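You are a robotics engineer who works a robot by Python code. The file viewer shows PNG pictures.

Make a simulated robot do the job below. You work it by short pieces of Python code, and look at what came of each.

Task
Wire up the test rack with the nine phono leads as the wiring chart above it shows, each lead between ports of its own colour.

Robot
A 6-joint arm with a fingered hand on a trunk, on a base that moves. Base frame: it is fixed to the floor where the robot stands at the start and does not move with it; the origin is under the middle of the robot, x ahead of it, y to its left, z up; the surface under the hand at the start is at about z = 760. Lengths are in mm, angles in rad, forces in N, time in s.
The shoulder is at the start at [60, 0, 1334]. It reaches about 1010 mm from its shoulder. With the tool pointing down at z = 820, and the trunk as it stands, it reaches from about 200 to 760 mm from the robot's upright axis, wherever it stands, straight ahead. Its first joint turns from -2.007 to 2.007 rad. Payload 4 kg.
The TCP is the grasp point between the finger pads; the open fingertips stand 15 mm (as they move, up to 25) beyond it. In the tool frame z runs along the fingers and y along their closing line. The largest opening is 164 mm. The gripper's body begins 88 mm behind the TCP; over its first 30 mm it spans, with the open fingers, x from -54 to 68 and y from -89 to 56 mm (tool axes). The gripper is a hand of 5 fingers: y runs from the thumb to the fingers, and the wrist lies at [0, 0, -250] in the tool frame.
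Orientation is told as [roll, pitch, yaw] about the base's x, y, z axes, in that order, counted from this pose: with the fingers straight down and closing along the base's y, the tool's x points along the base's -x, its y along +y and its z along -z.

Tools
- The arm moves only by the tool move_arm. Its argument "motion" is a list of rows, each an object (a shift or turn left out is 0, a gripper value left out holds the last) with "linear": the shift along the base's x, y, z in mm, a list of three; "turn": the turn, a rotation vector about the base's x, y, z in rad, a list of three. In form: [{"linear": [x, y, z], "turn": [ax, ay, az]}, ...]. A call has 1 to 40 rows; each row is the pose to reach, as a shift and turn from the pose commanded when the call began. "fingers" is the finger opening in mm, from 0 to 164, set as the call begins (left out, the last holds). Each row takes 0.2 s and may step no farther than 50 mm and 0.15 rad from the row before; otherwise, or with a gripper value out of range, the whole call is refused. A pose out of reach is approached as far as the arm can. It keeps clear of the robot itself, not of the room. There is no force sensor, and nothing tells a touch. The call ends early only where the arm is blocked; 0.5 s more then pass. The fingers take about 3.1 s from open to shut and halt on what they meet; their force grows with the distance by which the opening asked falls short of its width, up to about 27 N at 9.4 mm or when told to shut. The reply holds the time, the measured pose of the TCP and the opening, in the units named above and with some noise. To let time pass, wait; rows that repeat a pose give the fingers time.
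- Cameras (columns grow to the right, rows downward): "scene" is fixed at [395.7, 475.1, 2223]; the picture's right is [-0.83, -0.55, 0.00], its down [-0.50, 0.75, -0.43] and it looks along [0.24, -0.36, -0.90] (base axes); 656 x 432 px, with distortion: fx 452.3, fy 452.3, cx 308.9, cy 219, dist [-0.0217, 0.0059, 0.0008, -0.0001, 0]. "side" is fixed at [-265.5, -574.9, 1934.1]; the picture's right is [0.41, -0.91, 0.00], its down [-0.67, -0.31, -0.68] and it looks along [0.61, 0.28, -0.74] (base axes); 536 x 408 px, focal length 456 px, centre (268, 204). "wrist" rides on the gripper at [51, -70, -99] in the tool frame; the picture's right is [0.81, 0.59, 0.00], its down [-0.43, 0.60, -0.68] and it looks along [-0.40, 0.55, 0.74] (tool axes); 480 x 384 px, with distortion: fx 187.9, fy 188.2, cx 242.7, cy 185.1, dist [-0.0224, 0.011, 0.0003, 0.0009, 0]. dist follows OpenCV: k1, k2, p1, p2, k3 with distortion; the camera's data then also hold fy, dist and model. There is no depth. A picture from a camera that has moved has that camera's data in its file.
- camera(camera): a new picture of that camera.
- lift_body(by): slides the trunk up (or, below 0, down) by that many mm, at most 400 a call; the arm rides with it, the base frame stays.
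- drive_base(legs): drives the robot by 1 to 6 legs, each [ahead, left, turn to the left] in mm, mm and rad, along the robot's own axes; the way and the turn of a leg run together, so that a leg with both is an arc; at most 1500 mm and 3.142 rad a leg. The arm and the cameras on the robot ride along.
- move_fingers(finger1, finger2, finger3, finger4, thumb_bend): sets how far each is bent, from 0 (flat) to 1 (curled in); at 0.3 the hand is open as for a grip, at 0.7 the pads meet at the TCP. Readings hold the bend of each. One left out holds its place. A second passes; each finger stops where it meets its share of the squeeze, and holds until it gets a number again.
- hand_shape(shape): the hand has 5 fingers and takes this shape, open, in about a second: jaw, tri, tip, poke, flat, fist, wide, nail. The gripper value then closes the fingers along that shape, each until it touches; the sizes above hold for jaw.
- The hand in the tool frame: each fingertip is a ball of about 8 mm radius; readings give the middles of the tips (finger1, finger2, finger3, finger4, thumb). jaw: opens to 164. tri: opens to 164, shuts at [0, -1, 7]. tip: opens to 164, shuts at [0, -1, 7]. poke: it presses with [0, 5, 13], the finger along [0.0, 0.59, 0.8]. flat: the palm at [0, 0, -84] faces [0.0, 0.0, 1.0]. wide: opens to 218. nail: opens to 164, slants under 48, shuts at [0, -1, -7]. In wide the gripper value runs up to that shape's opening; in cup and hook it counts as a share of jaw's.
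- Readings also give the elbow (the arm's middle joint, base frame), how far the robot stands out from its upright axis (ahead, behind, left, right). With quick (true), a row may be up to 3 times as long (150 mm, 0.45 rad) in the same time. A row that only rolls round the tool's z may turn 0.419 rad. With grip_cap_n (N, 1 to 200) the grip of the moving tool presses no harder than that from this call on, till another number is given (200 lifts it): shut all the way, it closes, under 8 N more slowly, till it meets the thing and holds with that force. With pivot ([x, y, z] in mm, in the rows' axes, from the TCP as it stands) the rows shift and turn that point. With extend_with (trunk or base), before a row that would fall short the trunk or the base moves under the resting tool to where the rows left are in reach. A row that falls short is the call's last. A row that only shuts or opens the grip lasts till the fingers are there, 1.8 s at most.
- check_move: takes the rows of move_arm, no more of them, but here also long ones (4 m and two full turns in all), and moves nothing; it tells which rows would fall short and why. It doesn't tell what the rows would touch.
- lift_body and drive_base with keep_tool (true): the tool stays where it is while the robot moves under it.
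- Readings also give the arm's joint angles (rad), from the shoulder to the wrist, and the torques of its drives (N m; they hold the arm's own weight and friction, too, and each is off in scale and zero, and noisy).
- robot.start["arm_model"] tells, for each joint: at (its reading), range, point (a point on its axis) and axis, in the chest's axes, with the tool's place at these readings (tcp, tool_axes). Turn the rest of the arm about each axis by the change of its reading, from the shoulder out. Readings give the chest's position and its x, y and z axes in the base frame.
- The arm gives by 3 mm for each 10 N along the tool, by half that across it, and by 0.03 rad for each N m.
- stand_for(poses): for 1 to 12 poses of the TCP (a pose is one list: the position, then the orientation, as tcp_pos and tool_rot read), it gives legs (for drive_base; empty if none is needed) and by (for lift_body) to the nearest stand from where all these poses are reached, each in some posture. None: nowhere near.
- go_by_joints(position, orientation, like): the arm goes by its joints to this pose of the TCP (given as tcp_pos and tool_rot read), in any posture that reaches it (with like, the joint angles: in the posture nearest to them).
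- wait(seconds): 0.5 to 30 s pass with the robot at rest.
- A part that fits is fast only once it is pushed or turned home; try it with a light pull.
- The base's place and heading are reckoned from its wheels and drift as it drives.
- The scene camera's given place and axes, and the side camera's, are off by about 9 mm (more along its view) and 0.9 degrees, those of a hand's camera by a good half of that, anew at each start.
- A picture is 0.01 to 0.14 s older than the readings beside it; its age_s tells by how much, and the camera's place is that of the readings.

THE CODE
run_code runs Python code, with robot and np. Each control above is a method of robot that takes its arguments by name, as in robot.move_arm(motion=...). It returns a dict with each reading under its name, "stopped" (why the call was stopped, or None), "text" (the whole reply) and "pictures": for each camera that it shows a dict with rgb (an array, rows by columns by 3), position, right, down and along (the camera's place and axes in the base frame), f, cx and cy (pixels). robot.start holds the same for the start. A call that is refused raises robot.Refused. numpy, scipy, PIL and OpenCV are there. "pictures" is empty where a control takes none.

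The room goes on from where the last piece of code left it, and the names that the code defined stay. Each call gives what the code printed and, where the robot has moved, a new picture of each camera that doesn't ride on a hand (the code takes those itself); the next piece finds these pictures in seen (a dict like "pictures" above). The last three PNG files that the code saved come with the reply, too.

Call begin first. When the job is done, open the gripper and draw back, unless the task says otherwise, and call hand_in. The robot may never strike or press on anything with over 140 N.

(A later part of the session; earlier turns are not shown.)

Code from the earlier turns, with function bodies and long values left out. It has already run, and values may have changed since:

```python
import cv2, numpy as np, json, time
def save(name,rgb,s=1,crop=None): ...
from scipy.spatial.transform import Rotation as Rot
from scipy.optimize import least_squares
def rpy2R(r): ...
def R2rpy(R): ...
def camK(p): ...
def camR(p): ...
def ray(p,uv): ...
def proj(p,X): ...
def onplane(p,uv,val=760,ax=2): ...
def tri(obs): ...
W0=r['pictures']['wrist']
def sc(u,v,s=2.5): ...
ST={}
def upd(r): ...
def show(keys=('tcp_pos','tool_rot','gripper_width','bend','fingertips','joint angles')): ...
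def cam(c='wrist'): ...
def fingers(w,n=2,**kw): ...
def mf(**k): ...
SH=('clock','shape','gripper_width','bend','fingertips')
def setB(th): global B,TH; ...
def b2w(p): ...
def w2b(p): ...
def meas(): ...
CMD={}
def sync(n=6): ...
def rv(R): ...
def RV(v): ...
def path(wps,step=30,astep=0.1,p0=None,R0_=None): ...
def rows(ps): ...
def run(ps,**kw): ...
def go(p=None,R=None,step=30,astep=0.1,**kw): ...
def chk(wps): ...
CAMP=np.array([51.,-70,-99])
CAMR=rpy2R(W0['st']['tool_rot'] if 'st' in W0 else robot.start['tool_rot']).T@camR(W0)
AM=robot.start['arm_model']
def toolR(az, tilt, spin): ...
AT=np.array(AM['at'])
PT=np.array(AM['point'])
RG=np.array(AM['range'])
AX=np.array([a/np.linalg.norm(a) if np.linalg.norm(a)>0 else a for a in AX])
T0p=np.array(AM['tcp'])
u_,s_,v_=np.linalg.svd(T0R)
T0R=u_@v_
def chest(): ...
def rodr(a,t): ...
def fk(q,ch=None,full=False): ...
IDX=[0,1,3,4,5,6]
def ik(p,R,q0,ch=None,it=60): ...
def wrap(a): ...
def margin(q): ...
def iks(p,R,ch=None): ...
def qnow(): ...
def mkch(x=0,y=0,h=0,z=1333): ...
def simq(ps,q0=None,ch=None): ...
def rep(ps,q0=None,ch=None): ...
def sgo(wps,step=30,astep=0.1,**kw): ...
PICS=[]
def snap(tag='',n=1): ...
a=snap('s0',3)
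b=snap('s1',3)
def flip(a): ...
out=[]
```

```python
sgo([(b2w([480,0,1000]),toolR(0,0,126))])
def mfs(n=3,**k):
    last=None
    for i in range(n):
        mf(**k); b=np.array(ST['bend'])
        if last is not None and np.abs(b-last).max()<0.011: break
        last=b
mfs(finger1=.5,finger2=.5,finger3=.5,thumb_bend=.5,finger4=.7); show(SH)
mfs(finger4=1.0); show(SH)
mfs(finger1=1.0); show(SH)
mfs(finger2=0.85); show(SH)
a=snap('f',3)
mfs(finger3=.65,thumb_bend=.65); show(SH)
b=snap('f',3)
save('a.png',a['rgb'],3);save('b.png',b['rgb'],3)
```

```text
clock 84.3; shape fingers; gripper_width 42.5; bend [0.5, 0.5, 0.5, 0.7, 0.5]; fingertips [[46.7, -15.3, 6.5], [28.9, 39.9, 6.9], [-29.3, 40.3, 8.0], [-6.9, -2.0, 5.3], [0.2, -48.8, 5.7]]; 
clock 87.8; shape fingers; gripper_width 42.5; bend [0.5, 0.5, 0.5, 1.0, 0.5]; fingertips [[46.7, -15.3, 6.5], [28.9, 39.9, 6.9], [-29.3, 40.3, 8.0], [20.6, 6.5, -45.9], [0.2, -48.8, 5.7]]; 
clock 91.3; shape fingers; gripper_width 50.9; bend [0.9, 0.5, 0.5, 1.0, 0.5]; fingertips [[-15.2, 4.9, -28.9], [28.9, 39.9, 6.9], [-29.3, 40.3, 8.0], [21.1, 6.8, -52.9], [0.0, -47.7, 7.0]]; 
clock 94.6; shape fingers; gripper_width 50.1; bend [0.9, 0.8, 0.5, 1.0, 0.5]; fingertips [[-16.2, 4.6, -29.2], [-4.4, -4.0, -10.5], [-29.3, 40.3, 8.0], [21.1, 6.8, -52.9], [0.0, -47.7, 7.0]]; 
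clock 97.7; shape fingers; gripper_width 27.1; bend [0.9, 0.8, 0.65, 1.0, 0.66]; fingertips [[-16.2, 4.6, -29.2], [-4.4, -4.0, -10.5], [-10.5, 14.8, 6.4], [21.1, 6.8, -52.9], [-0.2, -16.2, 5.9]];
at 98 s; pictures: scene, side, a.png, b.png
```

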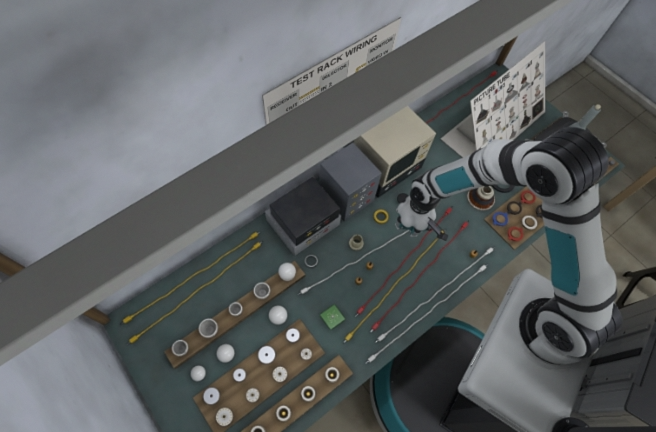

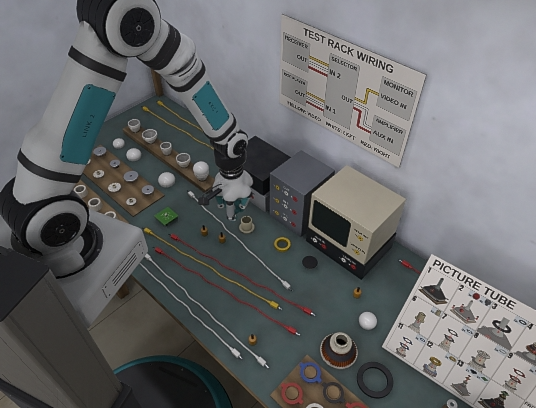

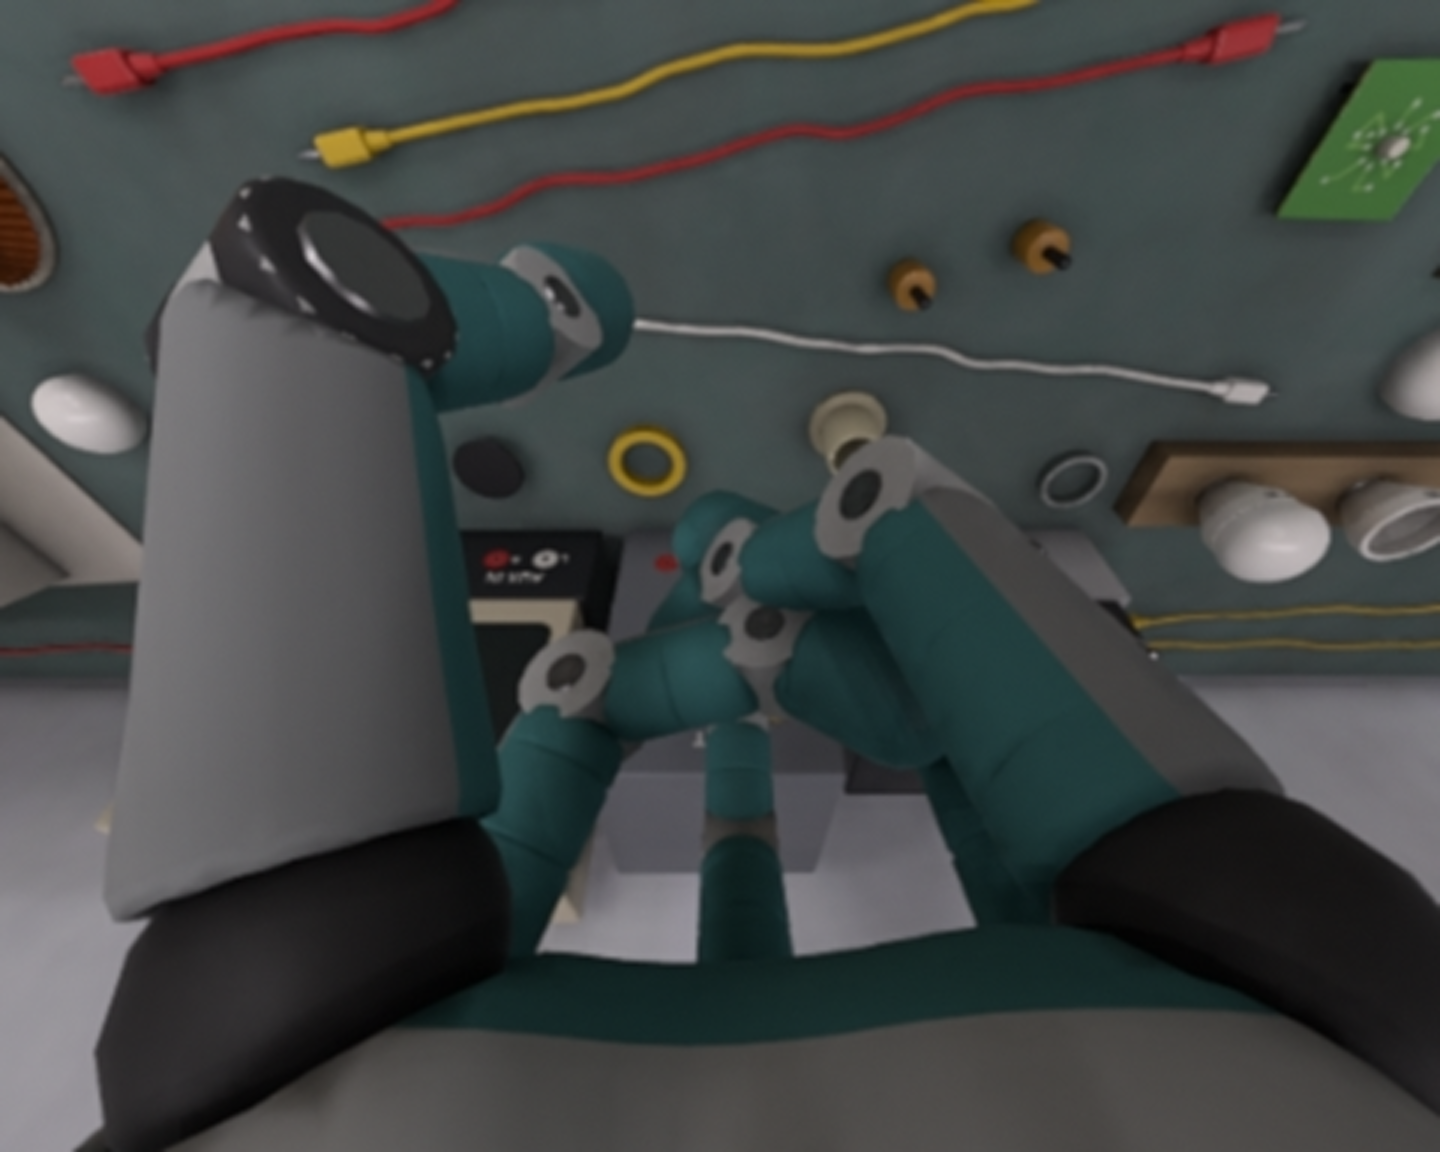

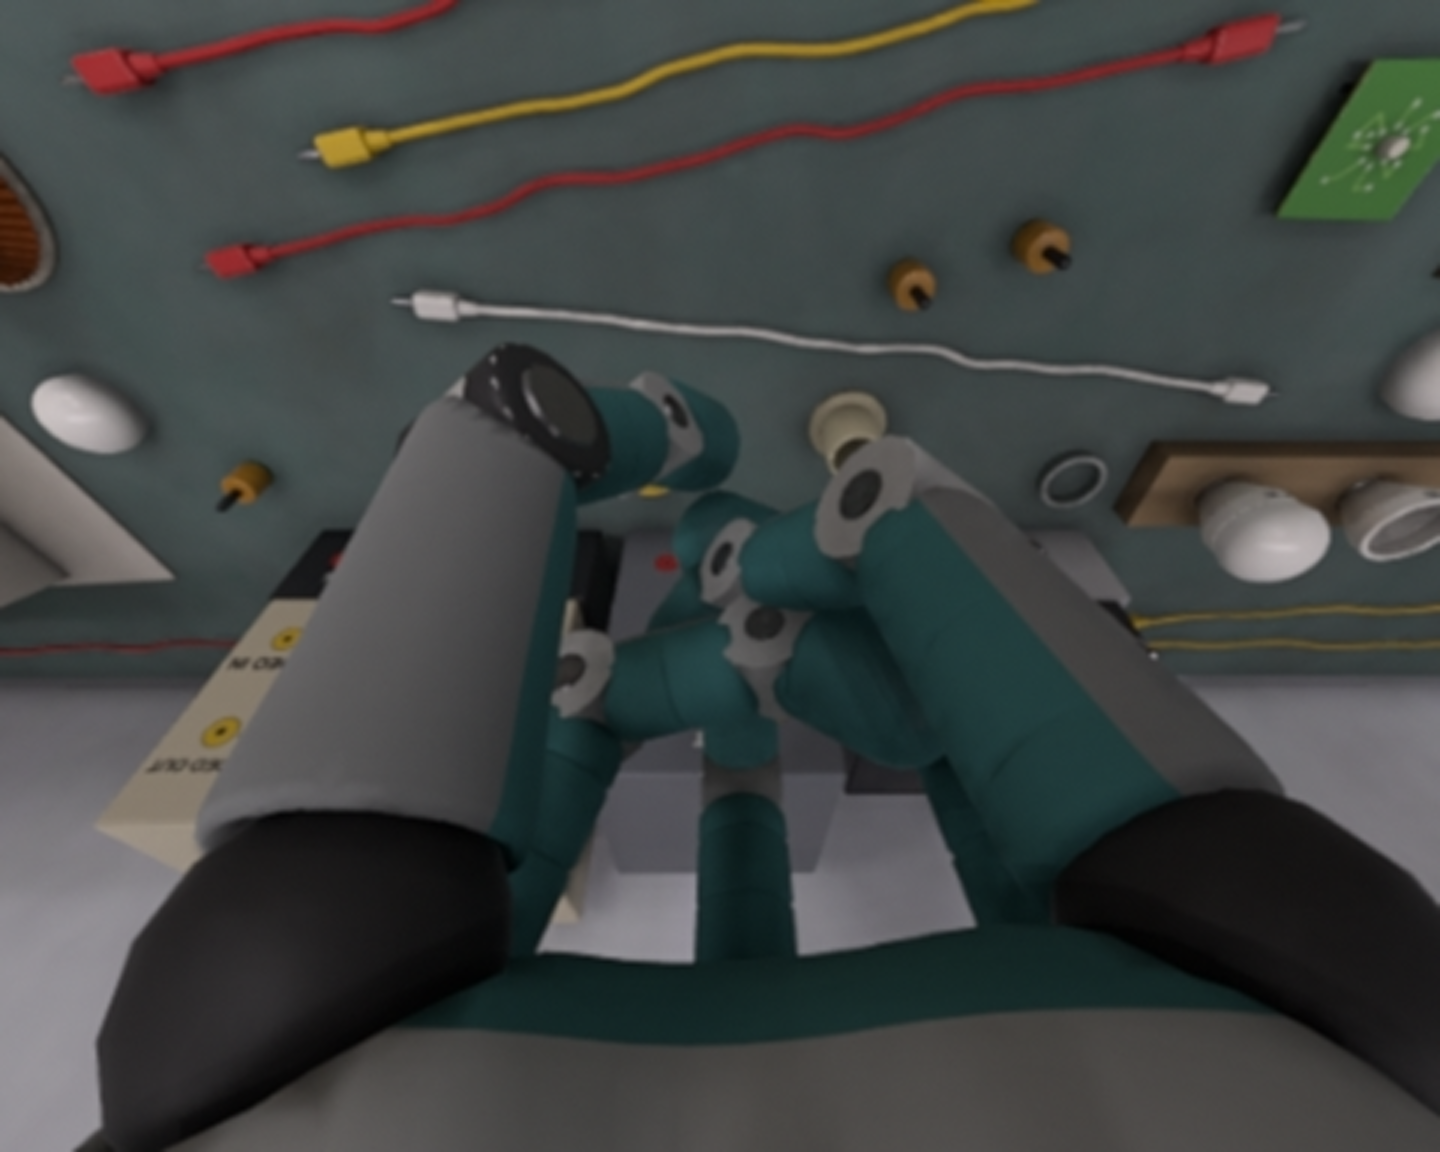

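```python
TC=dict(W0); TC.update(position=CAMP.copy(),right=CAMR[:,0],down=CAMR[:,1],along=CAMR[:,2])
FAZ={'1':-18,'2':54,'3':126,'4':198,'t':-90}
def knuck(f,uv,hw):
    a=np.radians(FAZ[f]); e=np.array([np.cos(a),np.sin(a),0]); n=np.array([-np.sin(a),np.cos(a),0])
    s=np.sign(n@CAMP); v=ray(TC,sc(*uv,3)); t=(s*hw-n@CAMP)/(n@v); X=CAMP+t*v
    return np.round([X@e,X[2]],1)
for hw in (9,11):
    print(hw)
    for f,b,p1,p2 in [('t',.66,(557,402),(676,408)),('t',.5,(365,264),(562,297)),('t',.3,(302,232),(348,63)),('1',.3,(1232,242),(1155,72)),('1',.9,(860,494),(725,563)),('4',1,(567,671),(765,625))]:
        A=knuck(f,p1,hw+(2 if f=='t' else 0));Bq=knuck(f,p2,hw); print(f,b,A,Bq,np.linalg.norm(A-Bq).round(1))
# ports: first guess from hand-clicked points
def unfl(x,y,k=0): return np.array([399-((x-900*k+.5)/3-.5),329-((y+.5)/3-.5)])
o=out
def T(l): 
    X,e=tri([(o[i],unfl(x,y,i%2)) for i,x,y in l]); return w2b(X),np.abs(e).max()
print('auxL',T([(0,268,387),(1,1315,323),(3,1541,340)]))
print('auxR',T([(0,337,387),(1,1391,323),(2,513,180),(3,1614,340)]))
print('tapeL',T([(0,482,386),(1,1551,323),(2,679,180)]))
print('in1R',T([(1,1126,316),(2,240,173),(3,1359,333),(4,663,349)]))
print('in1V',T([(3,1211,333),(4,518,349),(5,1617,349)]))
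print('in2V',T([(3,1180,215),(4,526,235)]))
print('dR',T([(4,287,355),(5,1385,355)]))
print('rL',T([(4,158,220),(5,1299,219)]))
print('w1b tip',T([(0,332,774),(1,1469,740),(2,611,537)]))
print('w1b front',T([(0,296,768),(1,1426,735),(2,564,534)]))
print('w1b back',T([(0,226,763),(1,1348,727),(2,481,527)]))
print('w1b relief',T([(0,202,758),(1,1315,722),(2,447,524),(3,1655,730)]))
```

```text
9
t 0.66 [ 54.6 -29.1] [31.   7.5] 43.5
t 0.5 [ 78.5 -36.8] [60.8  1.1] 41.8
t 0.3 [ 83.1 -40.2] [98.2 -0.9] 42.1
1 0.3 [ 85.2 -45.9] [ 97.5 -12.1] 36.0
1 0.9 [ 43.3 -35.9] [ 11.3 -22.2] 34.8
4 1 [ 28.8 -36.1] [ -9.6 -34.9] 38.4
11
t 0.66 [ 55.4 -32.6] [32.9  2.4] 41.6
t 0.5 [ 78.1 -39.9] [61.3 -3.7] 39.9
t 0.3 [ 82.4 -43.2] [96.9 -5.6] 40.3
1 0.3 [ 84.5 -48.4] [ 96.2 -16.2] 34.3
1 0.9 [ 44.6 -38.9] [ 14.1 -25.9] 33.2
4 1 [ 27.3 -37.8] [-10.1 -36.6] 37.4
auxL (array([ 671.198, -135.308,  797.032]), np.float64(0.1))
auxR (array([ 671.524, -171.195,  796.632]), np.float64(0.4))
tapeL (array([ 671.823, -247.382,  796.518]), np.float64(0.2))
in1R (array([672.991, -46.204, 799.864]), np.float64(0.4))
in1V (array([674.518,  25.932, 799.607]), np.float64(0.5))
in2V (array([675.06 ,  26.515, 859.355]), np.float64(0.2))
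dR (array([674.14 , 142.164, 796.311]), np.float64(0.5))
rL (array([674.166, 178.763, 867.792]), np.float64(0.7))
w1b tip (array([ 499.657, -191.172,  767.605]), np.float64(0.3))
w1b front (array([ 501.459, -177.901,  766.796]), np.float64(0.5))
w1b back (array([ 502.608, -153.55 ,  769.556]), np.float64(0.6))
w1b relief (array([ 504.164, -143.789,  768.97 ]), np.float64(0.7))
at 98 s; pictures: none, as the robot has not moved
```

```python
def jpath(q1,n=None,q0=None):
    q0=qnow() if q0 is None else q0
    N=200; Q=[q0+(q1-q0)*i/N for i in range(N+1)]; P=[fk(q) for q in Q]
    out=[];last=P[0];lq=Q[0]
    for i in range(1,N+1):
        if i==N or np.linalg.norm(P[i+1][0]-last[0])>35 or np.linalg.norm(rv(P[i+1][1]@last[1].T))>0.11 or np.abs(Q[i+1]-lq).max()>0.12:
            out.append(P[i]);last=P[i];lq=Q[i]
    return out
def bestq(p,R,q0=None):
    q0=qnow() if q0 is None else q0
    s=[q for q in iks(p,R) if margin(q)>0.05]
    if not s: return None
    return min(s,key=lambda q:np.abs(q-q0)[IDX].sum())
def jgo(p,R,q1=None,zmin=850,umax=640):
    q1=bestq(p,R) if q1 is None else q1
    ps=jpath(q1); U=np.array([w2b(a) for a,b in ps])
    if U[:,2].min()<zmin or U[:,0].max()>umax: raise RuntimeError('jgo path %s %s'%(U.min(0),U.max(0)))
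    ps[-1]=(np.array(p),R)
    if not run(ps): raise RuntimeError('move failed')
    if np.abs(qnow()-q1).max()>0.3: print('other posture',qnow(),q1)
views=[([590,0,900],0,0,126),([590,160,900],0,0,126),([580,-200,920],0,0,126),([580,-100,900],0,0,90),([580,-100,900],0,0,170),
 ([600,0,900],0,45,126),([600,0,880],0,45,70),([600,0,880],0,45,18),([600,0,900],0,50,-54),([600,120,880],0,45,18),([600,-150,880],0,45,18),([600,-150,880],0,45,180),([600,0,880],0,45,234)]
q=qnow()
for v in views:
    s=iks(b2w(v[0]),toolR(*v[1:])); print(v,[np.round(a[IDX],2).tolist() for a in s])
```

```text
([590, 0, 900], 0, 0, 126) [[0.36, 0.99, 1.68, 0.0, 0.46, -0.66], [0.36, 0.99, 1.68, -3.14, -0.46, 2.48]]
([590, 160, 900], 0, 0, 126) [[0.06, 1.02, 1.61, 0.0, 0.5, -0.37], [0.06, 1.02, 1.61, -3.14, -0.51, 2.77]]
([580, -200, 920], 0, 0, 126) [[0.72, 1.0, 1.58, 0.0, 0.56, -1.03], [0.72, 1.0, 1.58, -3.14, -0.56, 2.12]]
([580, -100, 900], 0, 0, 90) [[0.55, 1.0, 1.67, 0.0, 0.47, -0.22], [0.55, 1.0, 1.67, -3.14, -0.47, 2.92]]
([580, -100, 900], 0, 0, 170) [[0.55, 1.0, 1.67, 0.0, 0.47, -1.62], [0.55, 1.0, 1.67, -3.14, -0.47, 1.52]]
([600, 0, 900], 0, 45, 126) [[0.37, 1.04, 2.1, -0.05, -0.78, -0.63], [0.37, 1.04, 2.1, 3.09, 0.78, 2.51]]
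([600, 0, 880], 0, 45, 70) [[0.37, 1.09, 2.06, -0.05, -0.8, 0.35], [0.37, 1.09, 2.06, 3.09, 0.8, -2.79]]
([600, 0, 880], 0, 45, 18) [[0.37, 1.09, 2.06, -0.05, -0.8, 1.26], [0.37, 1.09, 2.06, 3.09, 0.8, -1.89]]
([600, 0, 900], 0, 50, -54) [[0.38, 1.08, 2.1, -0.05, -0.91, 2.51], [0.38, 1.08, 2.1, 3.09, 0.91, -0.63]]
([600, 120, 880], 0, 45, 18) [[0.05, 1.1, 2.02, 0.28, -0.76, 1.25], [0.05, 1.1, 2.02, -2.87, 0.76, -1.89]]
([600, -150, 880], 0, 45, 18) [[0.75, 1.11, 1.96, -0.47, -0.72, 1.31], [0.75, 1.11, 1.96, 2.67, 0.72, -1.84]]
([600, -150, 880], 0, 45, 180) [[0.75, 1.11, 1.96, -0.47, -0.72, -1.52], [0.75, 1.11, 1.96, 2.67, 0.72, 1.62]]
([600, 0, 880], 0, 45, 234) [[0.37, 1.09, 2.06, -0.05, -0.8, -2.51], [0.37, 1.09, 2.06, 3.09, 0.8, 0.63]]
at 98 s; pictures: none, as the robot has not moved
```

```python
upd(robot.hand_shape(shape='jaw')); upd(robot.wait(seconds=3)); show(SH)
CAL=list(PICS[:8])
def view(v,**k):
    jgo(b2w(v[0]),toolR(*v[1:]),**k); upd(robot.wait(seconds=0.7)); p=snap('cal',3); p['q']=qnow(); CAL.append(p)
    print(v,w2b(p['tp']-CMD['p']),w2b(fk(qnow())[0]-CMD['p']),rv(p['tR']@CMD['R'].T),qnow())
for v in [([550,-100,900],0,0,100),([550,-100,900],0,0,155),([550,100,900],0,0,155),([550,100,900],0,0,100),([540,0,920],0,0,126),([550,0,920],0,45,126)]:
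    view(v)
save('a.png',np.vstack([np.hstack([p['rgb'] for p in CAL[-6:-3]]),np.hstack([p['rgb'] for p in CAL[-3:]])]),1.2)
```

```text
clock 101.7; shape jaw; gripper_width 163.5; bend [0.3, 0.3, 0.3, 0.3, 0.3]; fingertips [[86.1, -28.2, 6.9], [52.8, 73.1, 6.7], [-53.2, 72.6, 7.0], [-86.0, -29.3, 6.8], [-0.2, -90.5, 6.1]]; 
([550, -100, 900], 0, 0, 100) [-1.451 -1.171 -0.5  ] [-1.459 -0.901  0.039] [-0.003  0.007  0.004] [ 0.562  0.953  0.     1.782 -0.012  0.407 -0.405]
([550, -100, 900], 0, 0, 155) [-0.596 -2.15  -0.6  ] [-0.584 -0.886  1.05 ] [-0.004  0.003 -0.008] [ 0.562  0.951  0.     1.782 -0.01   0.407 -1.36 ]
([550, 100, 900], 0, 0, 155) [ 0.915 -0.87  -1.6  ] [ 0.325 -0.345 -1.095] [-0.005  0.002 -0.006] [ 0.162  0.944  0.     1.806 -0.01   0.391 -0.958]
([550, 100, 900], 0, 0, 100) [ 0.946 -0.648 -0.8  ] [-0.6   -0.093 -0.087] [0.    0.008 0.005] [ 0.162  0.942  0.     1.806 -0.005  0.398 -0.016]
([540, 0, 920], 0, 0, 126) [-0.293 -1.    -0.5  ] [-1.738 -2.061  0.818] [ 0.     0.    -0.001] [ 0.365  0.871  0.     1.888 -0.002  0.382 -0.668]
([550, 0, 920], 0, 45, 126) [-0.616 -0.926  0.   ] [-1.52  -1.802  0.84 ] [-0.002  0.001  0.001] [ 0.387  0.963  0.     2.265 -0.059 -0.873 -0.637]
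at 118 s; pictures: scene, side, a.png
```

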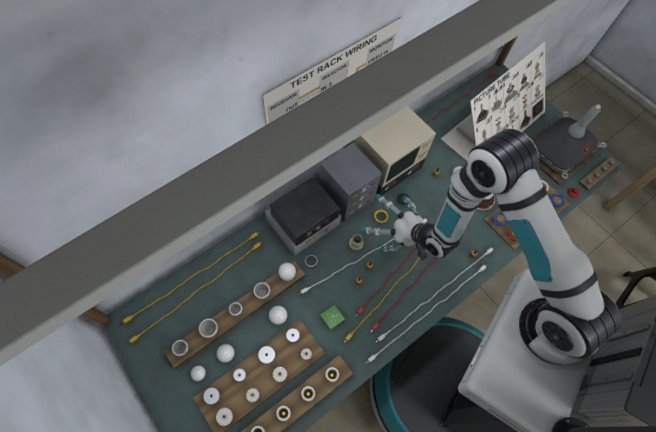

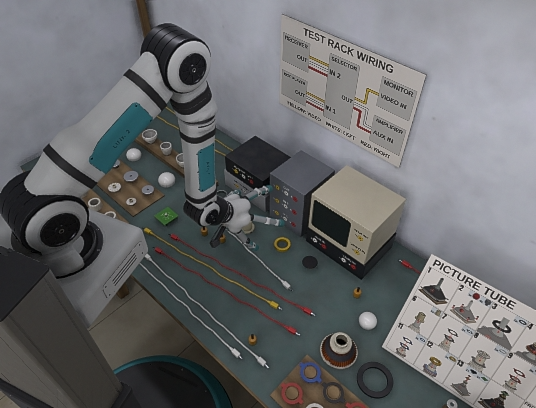

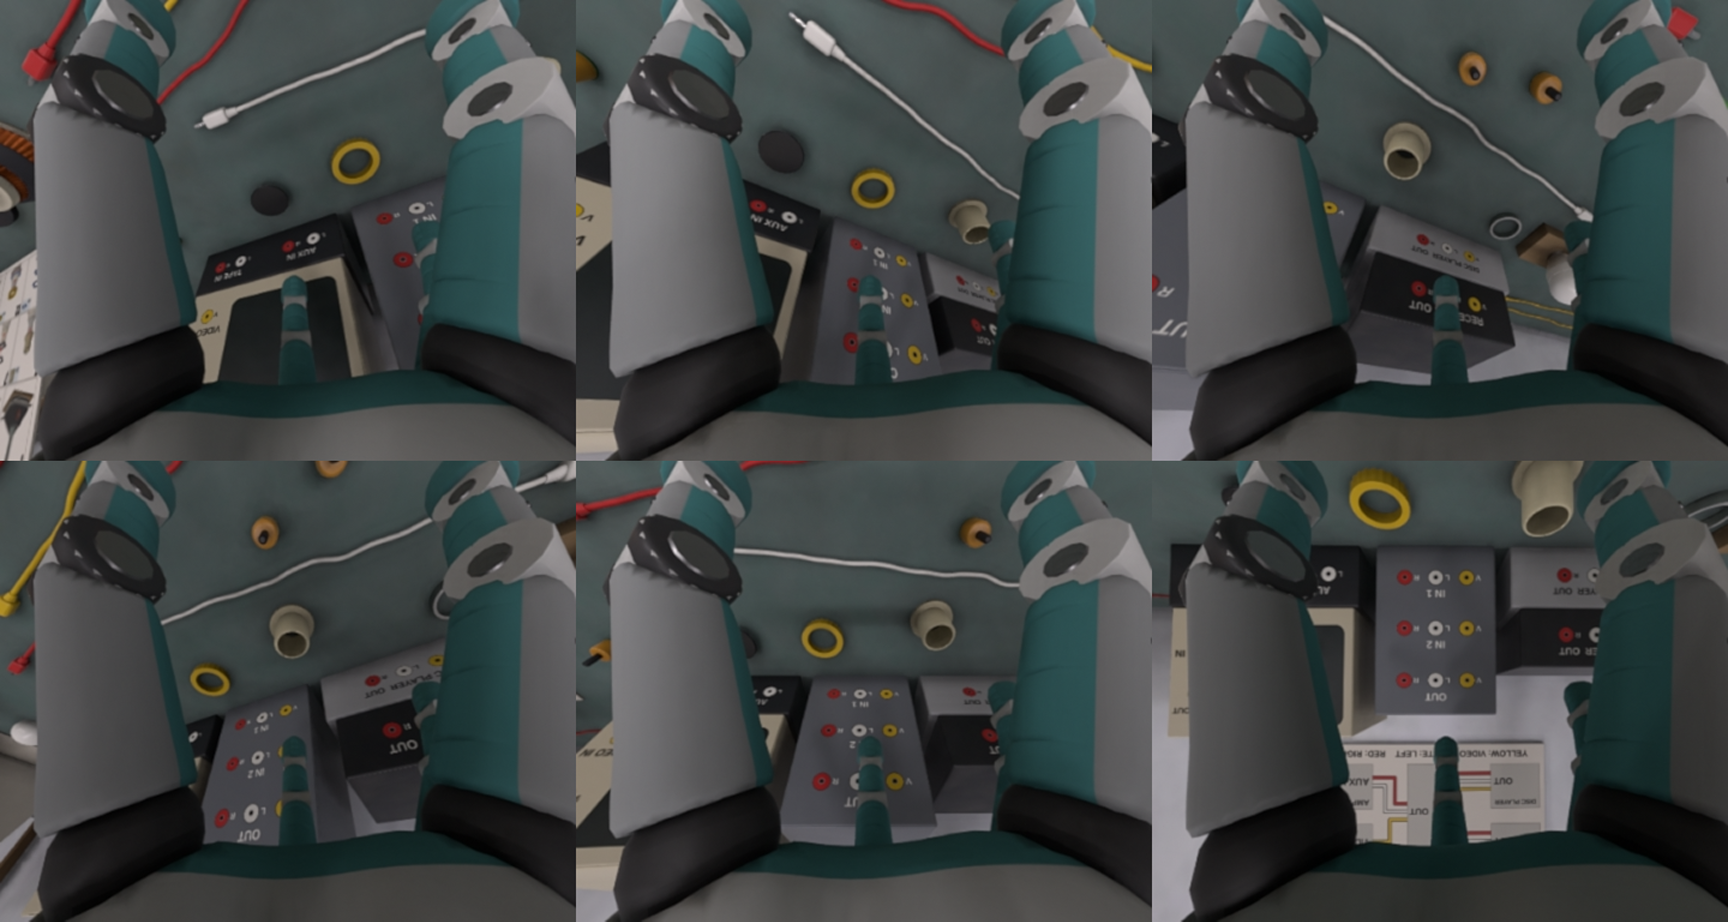

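```python
n0=len(CAL)
for v in [([555,0,900],0,45,200),([555,0,900],0,45,70),([555,0,900],0,45,18),([555,0,900],0,50,-40),([555,170,910],0,50,-40),([555,150,910],0,45,18),([555,170,910],0,45,126),([555,170,910],0,45,200),
          ([555,-170,900],0,45,200),([555,-220,900],0,45,126),([555,-200,900],0,45,18),([555,-180,900],0,50,-40)]:
    view(v)
L=CAL[n0:]
save('a.png',np.vstack([np.hstack([p['rgb'] for p in L[i:i+4]]) for i in (0,4,8)]),1)
```

```text
([555, 0, 900], 0, 45, 200) [ 0.963 -1.993 -0.2  ] [-1.94  -2.117  0.494] [-0.002  0.    -0.002] [ 0.386  1.028  0.     2.215 -0.056 -0.89  -1.93 ]
([555, 0, 900], 0, 45, 70) [ 0.488 -2.152 -0.2  ] [-2.224 -2.356  0.475] [0.002 0.003 0.   ] [ 0.389  1.025  0.     2.215 -0.063 -0.881  0.342]
([555, 0, 900], 0, 45, 18) [-0.272 -1.141 -0.4  ] [-2.628 -2.78   0.16 ] [-0.     0.007 -0.001] [ 0.387  1.023  0.     2.215 -0.056 -0.874  1.246]
([555, 0, 900], 0, 50, -40) [-0.272 -0.825 -0.1  ] [-2.056 -2.466  0.773] [ 0.003 -0.001 -0.   ] [ 0.394  1.077  0.     2.218 -0.068 -1.026  2.26 ]
([555, 170, 910], 0, 50, -40) [ 0.546 -0.251 -0.7  ] [-0.348 -1.374 -0.474] [-0.001 -0.001 -0.   ] [-0.129  1.045  0.     2.155  0.429 -0.927  2.306]
([555, 150, 910], 0, 45, 18) [-0.441 -1.565 -1.8  ] [-2.348 -2.478 -1.07 ] [-0.003  0.001 -0.001] [-0.061  0.997  0.     2.175  0.377 -0.812  1.267]
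([555, 170, 910], 0, 45, 126) [1.084 0.035 0.5  ] [-0.845 -1.897 -0.878] [-0.002  0.001 -0.002] [-0.115  1.     0.     2.15   0.442 -0.794 -0.627]
([555, 170, 910], 0, 45, 200) [-0.528 -1.453 -0.2  ] [-1.558 -1.887 -0.309] [-0.003  0.    -0.003] [-0.113  0.998  0.     2.154  0.433 -0.796 -1.915]
([555, -170, 900], 0, 45, 200) [-0.68  -1.051 -1.7  ] [-1.49  -1.989  0.027] [ 0.004 -0.004  0.004] [ 0.862  1.037  0.     2.082 -0.553 -0.771 -1.899]
([555, -220, 900], 0, 45, 126) [-0.594  1.42   0.   ] [-2.086 -1.969 -0.098] [-0.002  0.001 -0.001] [ 0.967  1.047  0.     2.007 -0.7   -0.717 -0.55 ]
([555, -200, 900], 0, 45, 18) [-0.709 -1.219 -0.6  ] [-1.694 -0.875 -0.248] [ 0.003  0.001 -0.001] [ 0.925  1.042  0.     2.039 -0.642 -0.737  1.312]
([555, -180, 900], 0, 50, -40) [-0.7   -0.759 -0.8  ] [-1.327 -1.546 -0.159] [ 0.002 -0.001  0.001] [ 0.904  1.082  0.     2.07  -0.578 -0.885  2.264]
at 162 s; pictures: scene, side, a.png
```

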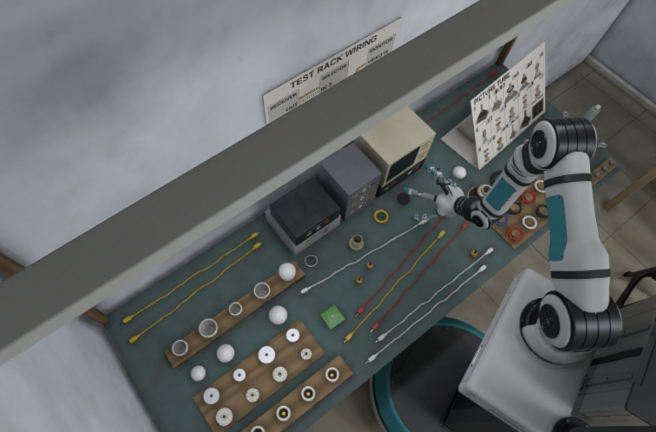

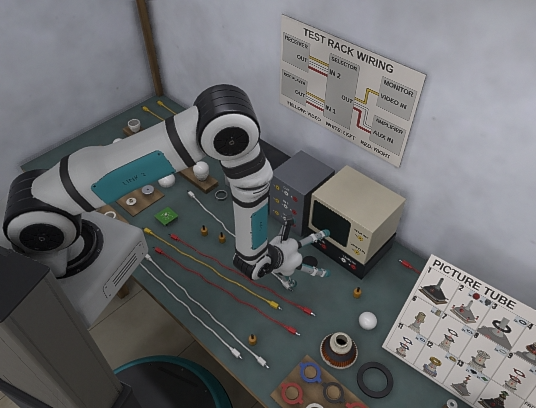

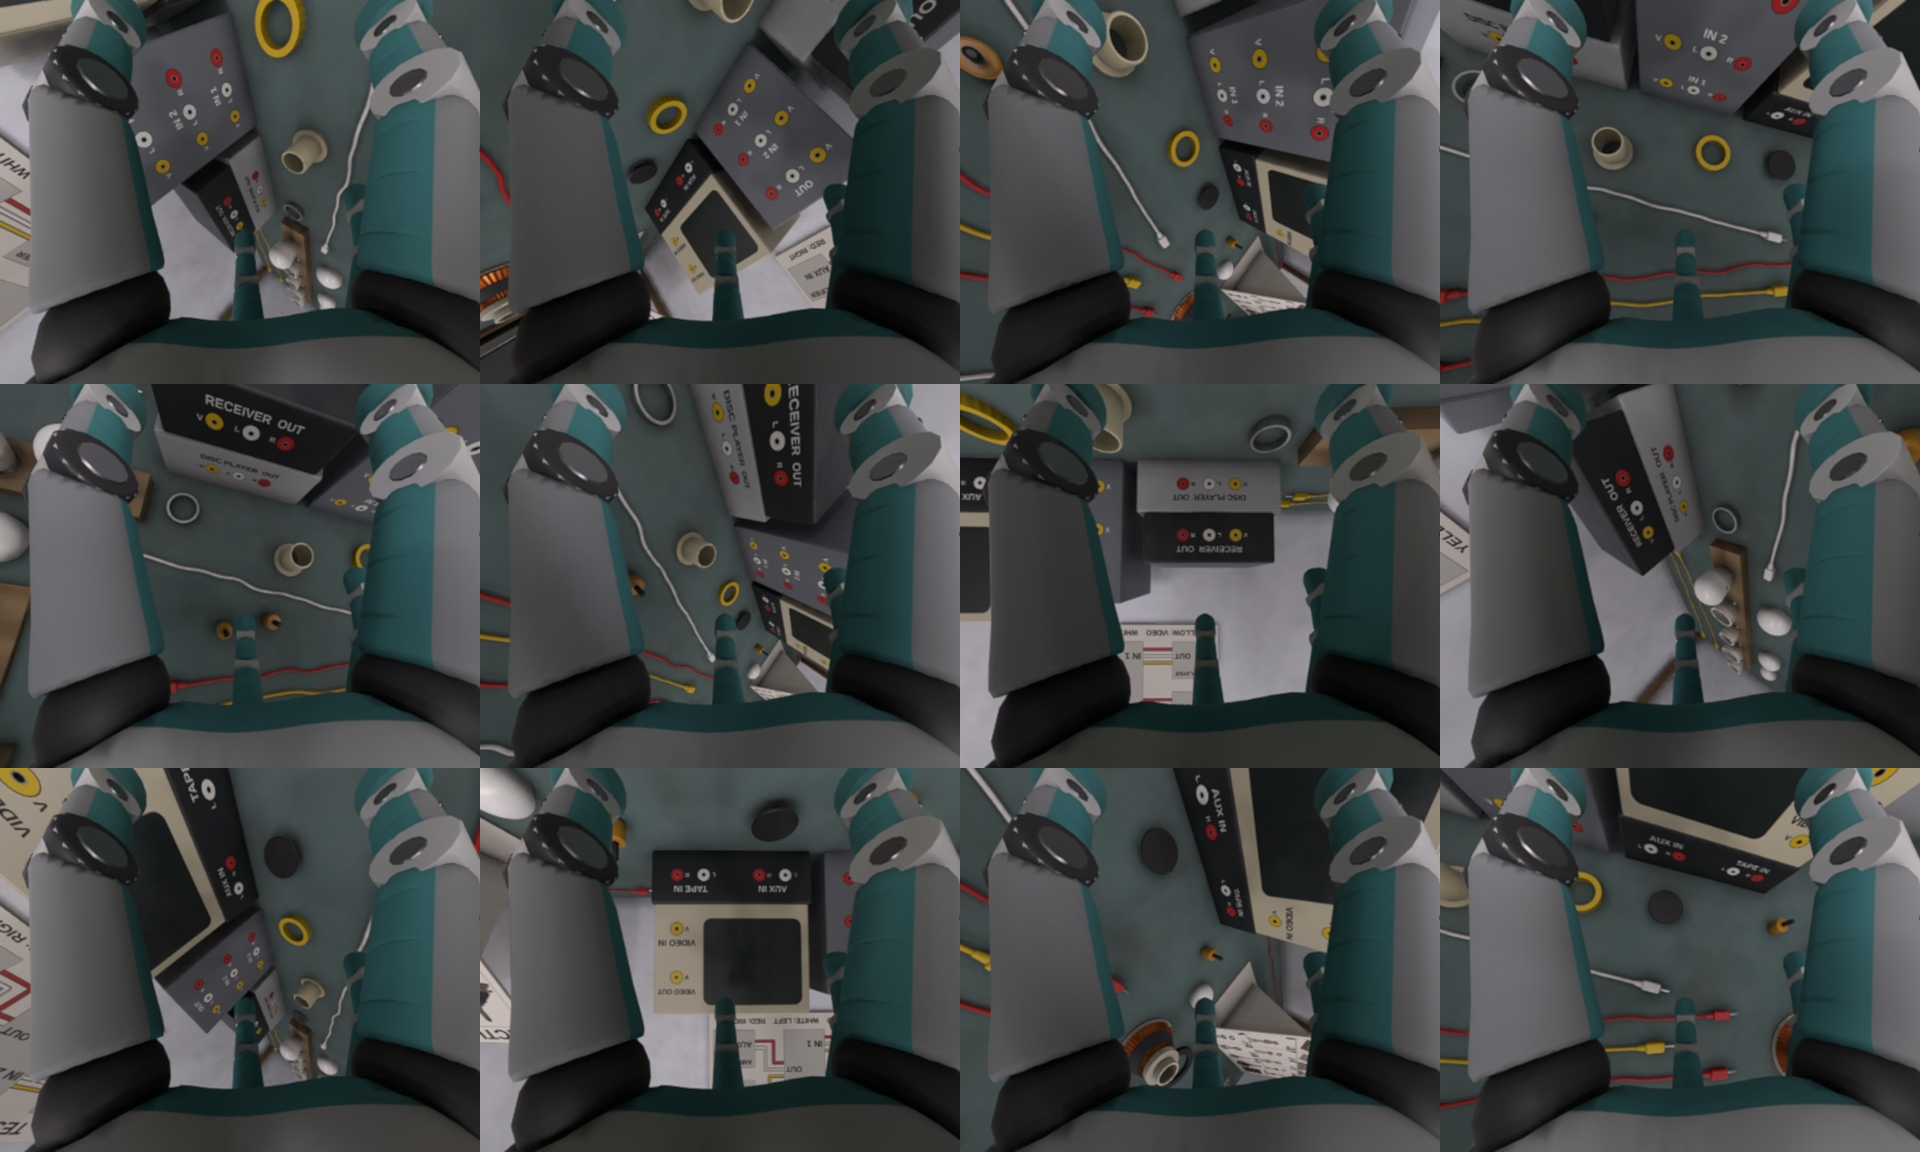

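```python
from scipy.ndimage import gaussian_filter, map_coordinates
PORT={}
for nm,v0,z in [('d',178.5,796.3),('r',178.5,867.8),('i1',-10,799.7),('i2',-10,859.5),('o',-10,919.5)]:
    for c,dv in (('V',36),('L',0),('R',-36)): PORT[nm+c]=np.array([674.,v0+dv,z])
PORT['aL']=np.array([671.5,-135.3,796.7]);PORT['aR']=np.array([671.5,-171.3,796.7]);PORT['tL']=np.array([671.5,-247.4,796.7]);PORT['tR']=np.array([671.5,-283.4,796.7])
p=CAL[-3]
for k,uv in (('mV',(676-480,928-768)),('moV',(676-480,977-768))):
    v=ray(p,uv)@B; c=w2b(p['position']); PORT[k]=c+v*(672-c[0])/v[0]; print(k,PORT[k])
KW,DW=camK(W0)
gx,gy=np.meshgrid(np.arange(480.),np.arange(384.))
def camrays(x,y):
    n=cv2.undistortPoints(np.stack([x,y],-1).reshape(-1,1,2),KW,DW).reshape(x.shape+(2,))
    return np.concatenate([n,np.ones(x.shape+(1,))],-1)
SS=3
sx,sy=np.meshgrid((np.arange(480*SS)+.5)/SS-.5,(np.arange(384*SS)+.5)/SS-.5); RAYS3=camrays(sx,sy); RAYS1=camrays(gx,gy)
def cproj(Xc):
    Xc=np.asarray(Xc,float); x=Xc[...,0]/Xc[...,2];y=Xc[...,1]/Xc[...,2];r2=x*x+y*y;k1,k2,p1,p2,k3=DW
    f=1+k1*r2+k2*r2*r2
    return np.stack([KW[0,0]*(x*f+2*p1*x*y+p2*(r2+2*x*x))+KW[0,2],KW[1,1]*(y*f+p1*(r2+2*y*y)+2*p2*x*y)+KW[1,2]],-1)
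HE={'p':CAMP.copy(),'R':CAMR.copy()}
def campose(p,src='tp'):   # camera pose in bench frame
    tp,tR=(p['tp'],p['tR']) if src=='tp' else p['cmd']
    return w2b(tp+tR@HE['p']),B.T@tR@HE['R']
def bproj(cp,X): return cproj((np.asarray(X)-cp[0])@cp[1])
def bray(cp,uv):
    v=camrays(np.array([uv[0]],float),np.array([uv[1]],float))[0]@cp[1].T; return v/np.linalg.norm(v)
def bplane(cp,uv,val,ax):
    v=bray(cp,uv); return cp[0]+v*(val-cp[0][ax])/v[ax]
med=np.std([p['rgb'].astype(float)/np.mean(p['rgb'][360:,150:330]) for p in CAL],0).mean(2)
JAWMASK=np.zeros((384,480),np.uint8)
for poly in ([(68,0),(140,0),(147,30),(136,60),(140,115),(168,265),(172,315),(230,318),(232,232),(258,228),(266,315),(345,305),(348,255),(340,190),(365,175),(369,100),(350,30),(360,0),(435,0),(480,90),(480,384),(20,384),(18,100)],):
    cv2.fillPoly(JAWMASK,[np.array(poly,np.int32)],1)
PR={'R':10.,'r':2.2,'sig':0.9}
def fitport(img,cp,X,mask=None,search=4.,full=False,ext=2.2):
    Xc=(X-cp[0])@cp[1]
    if Xc[2]<30: return None
    th=np.linspace(0,2*np.pi,24,endpoint=False); ring=bproj(cp,X+np.c_[0*th,np.cos(th),np.sin(th)]*(PR['R']+ext+search))
    c=cproj(Xc)
    if not(5<c[0]<475 and 5<c[1]<379): return None
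    if mask is not None and not full and mask[int(c[1]+.5),int(c[0]+.5)]: return None
    x0,y0=np.maximum(np.floor(ring.min(0)).astype(int)-4,0);x1,y1=np.minimum(np.ceil(ring.max(0)).astype(int)+5,[480,384])
    if (x1-x0)*(y1-y0)>16000: return None
    def plane(R):
        v=R@cp[1].T; t=(X[0]-cp[0][0])/np.maximum(v[...,0],1e-3); return cp[0][1]+t*v[...,1]-X[1],cp[0][2]+t*v[...,2]-X[2]
    V,Z=plane(RAYS3[y0*SS:y1*SS,x0*SS:x1*SS]); V1,Z1=plane(RAYS1[y0:y1,x0:x1]); I=img[y0:y1,x0:x1].astype(float)
    ok=np.ones(V1.shape,bool) if mask is None else mask[y0:y1,x0:x1]==0
    def basis(d,R=None,r=None,sig=None):
        D=np.hypot(V-d[0],Z-d[1]); 
        f=lambda rad: gaussian_filter(np.clip((rad-D)/0.5+.5,0,1),(sig or PR['sig'])*SS)[1::3,1::3]
        return f(R or PR['R']),f(r or PR['r'])
    def res(d,m,**k):
        a,h=basis(d,**k); A=np.c_[np.ones(m.sum()),a[m],h[m]]
        co=np.linalg.lstsq(A,I[m],rcond=None)[0]; return (I[m]-A@co),co
    d=np.zeros(2)
    if search>1:
        best=-1
        for a in np.arange(-search,search+.1,2):
            for b in np.arange(-search,search+.1,2):
                D=np.hypot(V1-a,Z1-b); i=(D<8.5)&(D>4)&ok; o=(D>11)&(D<13)&ok
                if i.sum()<4 or o.sum()<4: continue
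                s=np.linalg.norm(I[i].mean(0)-I[o].mean(0))/(3+np.linalg.norm(I[i].std(0))+np.linalg.norm(I[o].std(0)))
                if s>best: best=s;d=np.array([a,b],float)
        if best<0: return None
    for it in range(2):
        m0=np.hypot(V1-d[0],Z1-d[1])<PR['R']+ext; m=m0&ok
        if m.sum()<20: return None
        s=least_squares(lambda d:res(d,m)[0].ravel(),d,diff_step=None,x_scale=1,loss='soft_l1',f_scale=6,max_nfev=12,jac=lambda d:np.stack([(res(d+e,m)[0]-res(d-e,m)[0]).ravel()/.3 for e in np.eye(2)*.15],1)); d=s.x
    e,co=res(d,m); con=np.linalg.norm(co[1])
    out=dict(d=d,uv=bproj(cp,X+[0,d[0],d[1]]),rms=np.sqrt((e**2).sum(1).mean())/max(con,1),con=con,frac=m.sum()/m0.sum(),n=int(m.sum()),col=co[0]+co[1])
    if full=='shape':
        s=least_squares(lambda x:res(x[:2],m,R=x[2],r=x[3],sig=x[4])[0].ravel(),np.r_[d,PR['R'],PR['r'],PR['sig']],diff_step=1e-2); out['shape']=s.x
    return out
t=time.time()
for i in (13,21,23,24):
    p=CAL[i];cp=campose(p)
    for k,X in PORT.items():
        f=fitport(p['rgb'],cp,X,JAWMASK)
        if f: 
            g=fitport(p['rgb'],cp,X+[0,*f['d']],JAWMASK,search=0,full='shape')
            print(i,k,f['d'],round(f['rms'],3),round(f['con']),f['n'],round(f['frac'],2),g and g['shape'][2:])
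print(time.time()-t)
```

```text
mV [ 672.    -283.42   862.721]
moV [ 672.    -282.619  928.042]
13 dR [-2.295 -5.759] 0.158 84 232 1.0 [  8.702 -10.28    0.773]
13 rR [-2.095 -6.763] 0.205 65 238 1.0 [8.373 1.335 0.915]
13 i1V [-0.743 -5.26 ] 0.223 80 233 1.0 [8.21  2.291 0.746]
13 i1L [-0.739 -5.419] 0.209 135 230 1.0 [8.204 2.564 0.629]
13 i1R [-0.759 -5.507] 0.158 73 230 1.0 [8.901 0.384 0.87 ]
13 i2V [-0.503 -5.227] 0.219 81 241 1.0 [8.146 2.184 0.752]
13 i2L [-0.435 -5.172] 0.211 134 242 1.0 [8.197 2.482 0.645]
13 i2R [-0.307 -5.209] 0.179 71 241 1.0 [8.925 0.303 0.86 ]
13 oV [-0.19  -5.415] 0.246 71 252 1.0 [8.094 2.145 0.746]
13 oL [-0.163 -5.187] 0.222 128 251 1.0 [8.144 2.407 0.667]
13 oR [ 0.114 -5.245] 0.19 68 253 1.0 [8.902 0.241 0.879]
13 aL [ 0.313 -5.365] 0.143 231 231 0.98 [8.615 2.507 0.812]
21 dV [6.77  8.009] 0.582 13 145 1.0 [18.791 13.4    3.256]
21 dL [-2.76   3.648] 0.584 15 193 1.0 [9.443 6.873 4.03 ]
21 dR [ 4.15 -2.76] 1.014 12 242 1.0 [4.778 4.076 2.381]
21 rV [-1.8    1.872] 0.791 41 212 1.0 [21.955 16.046  1.19 ]
21 rL [1.671 4.892] 0.812 37 273 1.0 [12.386  0.342  1.128]
21 rR [-0.918  1.489] 2.681 9 374 1.0 [6.554 3.063 0.773]
23 aL [ 0.375 -4.823] 0.165 210 247 1.0 [8.479 2.394 0.77 ]
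23 aR [ 1.143 -4.758] 0.195 84 251 1.0 [8.46  1.29  0.972]
23 tL [ 1.892 -4.931] 0.158 218 250 1.0 [8.579 2.34  0.753]
23 tR [ 2.626 -4.745] 0.252 85 246 1.0 [6.391 5.999 1.621]
23 mV [2.774 2.517] 0.186 70 260 1.0 [9.286 2.02  0.611]
23 moV [2.404 1.693] 0.199 69 268 1.0 [9.161 1.938 0.602]
24 aL [-2.957 -4.213] 0.578 20 300 1.0 [29.561 -1.743  2.423]
24 aR [ 1.454 -5.592] 0.417 35 219 1.0 [ 7.002  8.415 -3.384]
24 tL [ 9.052 -7.642] 0.985 8 139 1.0 [-2.487 23.887  1.535]
24 tR [ 1.689 -6.024] 0.586 10 103 1.0 [15.112 19.944  0.509]
24 mV [4.209 2.45 ] 0.682 10 172 1.0 [ 39.126 -10.516   4.659]
24 moV [10.369 -1.647] 0.687 2 297 0.99 [45.907 -5.423  1.422]
8.600586891174316
at 162 s; pictures: none, as the robot has not moved
```

```python
PR={'R':8.5,'r':2.3,'sig':0.72,'sigc':1.15}
YCC=np.array([[.299,.587,.114],[-.169,-.331,.5],[.5,-.419,-.081]])
def fitport(img,cp,X,mask=None,search=4.,full=False,ext=2.2):
    Xc=(X-cp[0])@cp[1]
    if Xc[2]<30: return None
    th=np.linspace(0,2*np.pi,24,endpoint=False); ring=bproj(cp,X+np.c_[0*th,np.cos(th),np.sin(th)]*(PR['R']+ext+search))
    c=cproj(Xc)
    if not(5<c[0]<475 and 5<c[1]<379): return None
    if mask is not None and not full and mask[int(c[1]+.5),int(c[0]+.5)]: return None
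    x0,y0=np.maximum(np.floor(ring.min(0)).astype(int)-4,0);x1,y1=np.minimum(np.ceil(ring.max(0)).astype(int)+5,[480,384])
    if (x1-x0)*(y1-y0)>16000: return None
    def plane(R):
        v=R@cp[1].T; t=(X[0]-cp[0][0])/np.maximum(v[...,0],1e-3); return cp[0][1]+t*v[...,1]-X[1],cp[0][2]+t*v[...,2]-X[2]
    V,Z=plane(RAYS3[y0*SS:y1*SS,x0*SS:x1*SS]); V1,Z1=plane(RAYS1[y0:y1,x0:x1]); I=img[y0:y1,x0:x1].astype(float)@YCC.T
    ok=np.ones(V1.shape,bool) if mask is None else mask[y0:y1,x0:x1]==0
    def res(d,m,R=None,r=None,sig=None,sigc=None):
        D=np.hypot(V-d[0],Z-d[1]); A=np.stack([np.clip((rad-D)/0.5+.5,0,1) for rad in (R or PR['R'],r or PR['r'])],-1).astype(np.float32)
        E=[];C=[]
        for sg,ch in ((sig or PR['sig'],[0]),(sigc or PR['sigc'],[1,2])):
            G=cv2.GaussianBlur(A,(0,0),abs(sg)*SS)[1::3,1::3]; M=np.c_[np.ones(m.sum()),G[m]]
            co=np.linalg.lstsq(M,I[m][:,ch],rcond=None)[0]; E.append(I[m][:,ch]-M@co);C.append(co)
        return np.hstack(E),np.hstack(C)
    d=np.zeros(2)
    if search>1:
        best=-1
        for a in np.arange(-search,search+.1,1.5):
            for b in np.arange(-search,search+.1,1.5):
                D=np.hypot(V1-a,Z1-b); i=(D<7.5)&(D>3.5)&ok; o=(D>9.5)&(D<11.5)&ok
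                if i.sum()<4 or o.sum()<4: continue
                s=np.linalg.norm(I[i].mean(0)-I[o].mean(0))/(6+np.linalg.norm(I[i].std(0))+np.linalg.norm(I[o].std(0)))
                if s>best: best=s;d=np.array([a,b],float)
        if best<0: return None
    for it in range(2):
        m0=np.hypot(V1-d[0],Z1-d[1])<PR['R']+ext; m=m0&ok
        if m.sum()<20: return None
        s=least_squares(lambda d:res(d,m)[0].ravel(),d,x_scale=1,loss='soft_l1',f_scale=4,max_nfev=10,jac=lambda d:np.stack([(res(d+e,m)[0]-res(d-e,m)[0]).ravel()/.3 for e in np.eye(2)*.15],1)); d=s.x
    e,co=res(d,m); con=np.linalg.norm(co[1])
    out=dict(d=d,uv=bproj(cp,X+[0,d[0],d[1]]),rms=np.sqrt((e**2).sum(1).mean())/max(con,1),con=con,frac=m.sum()/m0.sum(),n=int(m.sum()),col=co[0]+co[1])
    if full=='shape':
        s=least_squares(lambda x:res(x[:2],m,*x[2:])[0].ravel(),np.r_[d,PR['R'],PR['r'],PR['sig'],PR['sigc']],diff_step=1e-2); out['shape']=s.x
    return out
def detect(CAL,search,cps=None):
    obs=[]
    for i,p in enumerate(CAL):
        cp=campose(p) if cps is None else cps[i]
        for k,X in PORT.items():
            f=fitport(p['rgb'],cp,X,JAWMASK,search=search)
            if f and f['rms']<0.17 and f['con']>20 and f['frac']>0.9 and f['n']>35: obs.append((i,k,f['uv'],f['rms']))
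    return obs
from scipy.sparse import lil_matrix
def BA(obs,CAL,src='tp',sp=0.7,sa=0.002):
    keys=list(PORT);n=len(CAL);nk=len(keys)
    I=np.array([o[0] for o in obs]);Kx=np.array([keys.index(o[1]) for o in obs]);UV=np.array([o[2] for o in obs])
    TP=np.array([w2b(p['tp'] if src=='tp' else p['cmd'][0]) for p in CAL]);TR=np.array([B.T@(p['tR'] if src=='tp' else p['cmd'][1]) for p in CAL])
    P0=np.array([PORT[k] for k in keys])
    def unpack(x):
        hp=HE['p']+x[:3];hR=RV(x[3:6]/200)@HE['R'];P=P0+x[6:6+3*nk].reshape(-1,3);D=x[6+3*nk:].reshape(-1,6)
        R=Rot.from_rotvec(D[:,3:]/200).as_matrix()@TR; c=TP+D[:,:3]+R@hp
        return hp,hR,P,D,c,R@hR
    def f(x):
        hp,hR,P,D,c,R=unpack(x)
        e=(cproj(np.einsum('ni,nij->nj',P[Kx]-c[I],R[I]))-UV)/0.12
        e=e/np.sqrt(np.sqrt(1+(e**2).sum(1,keepdims=True)/4))
        return np.r_[e.ravel(),(D[:,:3]/sp).ravel(),(D[:,3:]/200/sa).ravel(),(P-P0).ravel()/50]
    s=least_squares(f,np.zeros(6+3*nk+6*n),max_nfev=40)
    hp,hR,P,D,c,R=unpack(s.x); e=cproj(np.einsum('ni,nij->nj',P[Kx]-c[I],R[I]))-UV
    sd=np.sqrt(np.diag(np.linalg.inv(s.jac.T@s.jac)))
    print('n',len(obs),'med px',np.median(np.linalg.norm(e,axis=1)),'max',np.abs(e).max(),'pose dev',D[:,:3].std(0),D[:,3:].std(0)/200,'sd',sd[:6],'cost',s.cost)
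    return hp,hR,dict(zip(keys,P)),list(zip(c,R)),D,e
t=time.time()
obs=detect(CAL,9); hp,hR,P,cps,D,e=BA(obs,CAL); HE.update(p=hp,R=hR); PORT.update(P); print(hp,rv(hR@CAMR.T),time.time()-t)
obs=detect(CAL,3,cps); hp,hR,P,cps,D,e=BA(obs,CAL); HE.update(p=hp,R=hR); PORT.update(P); print(hp,rv(hR@CAMR.T))
for k in PORT: print(k,PORT[k],sum(o[1]==k for o in obs))
print([sum(o[0]==i for o in obs) for i in range(len(CAL))])
r2=BA(obs,CAL,'cmd',1,0.004); print(r2[0],rv(r2[1]@CAMR.T),r2[2]['i1L'])
```

```text
n 124 med px 0.048577047581119415 max 12.36523964990917 pose dev [1.2   1.437 0.739] [0.002 0.001 0.003] sd [0.489 0.44  0.601 0.302 0.287 0.285] cost 396.1842468645367
[ 43.576 -65.956 -97.743] [-0.006  0.006 -0.007] 24.477128505706787
n 179 med px 0.03958554687461603 max 7.836634464232702 pose dev [0.719 0.843 0.498] [0.001 0.001 0.002] sd [0.28  0.273 0.504 0.182 0.168 0.213] cost 200.80023591102488
[ 42.946 -65.185 -97.564] [-0.011  0.003 -0.004]
dV [683.291 211.813 797.666] 6
dL [682.894 176.037 797.719] 8
dR [683.086 140.239 797.408] 11
rV [683.2   211.901 868.41 ] 7
rL [682.613 176.062 868.558] 4
rR [683.033 140.247 868.34 ] 9
i1V [682.87   24.415 801.074] 12
i1L [682.653 -11.598 801.053] 13
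i1R [682.659 -47.594 800.898] 15
i2V [682.764  24.444 861.031] 11
i2L [682.561 -11.549 861.037] 12
i2R [682.653 -47.548 860.951] 10
oV [682.795  24.469 921.091] 7
oL [682.666 -11.515 921.035] 7
oR [682.725 -47.525 920.978] 6
aL [ 682.072 -136.555  797.008] 15
aR [ 681.929 -172.529  797.115] 11
tL [ 681.397 -248.365  797.164] 9
tR [ 681.318 -284.299  797.255] 6
mV [ 672.    -283.42   862.721] 0
moV [ 672.    -282.619  928.042] 0
[5, 12, 4, 4, 1, 6, 10, 4, 7, 9, 5, 10, 9, 12, 2, 13, 9, 8, 3, 11, 6, 5, 12, 4, 4, 4]
n 179 med px 0.03560493066178086 max 3.5712560296950926 pose dev [1.216 1.288 0.687] [0.004 0.001 0.006] sd [0.393 0.383 0.719 0.266 0.251 0.335] cost 155.5427393165232
[ 42.722 -65.194 -97.757] [-0.008  0.004 -0.005] [682.941 -10.165 801.453]
at 162 s; pictures: none, as the robot has not moved
```

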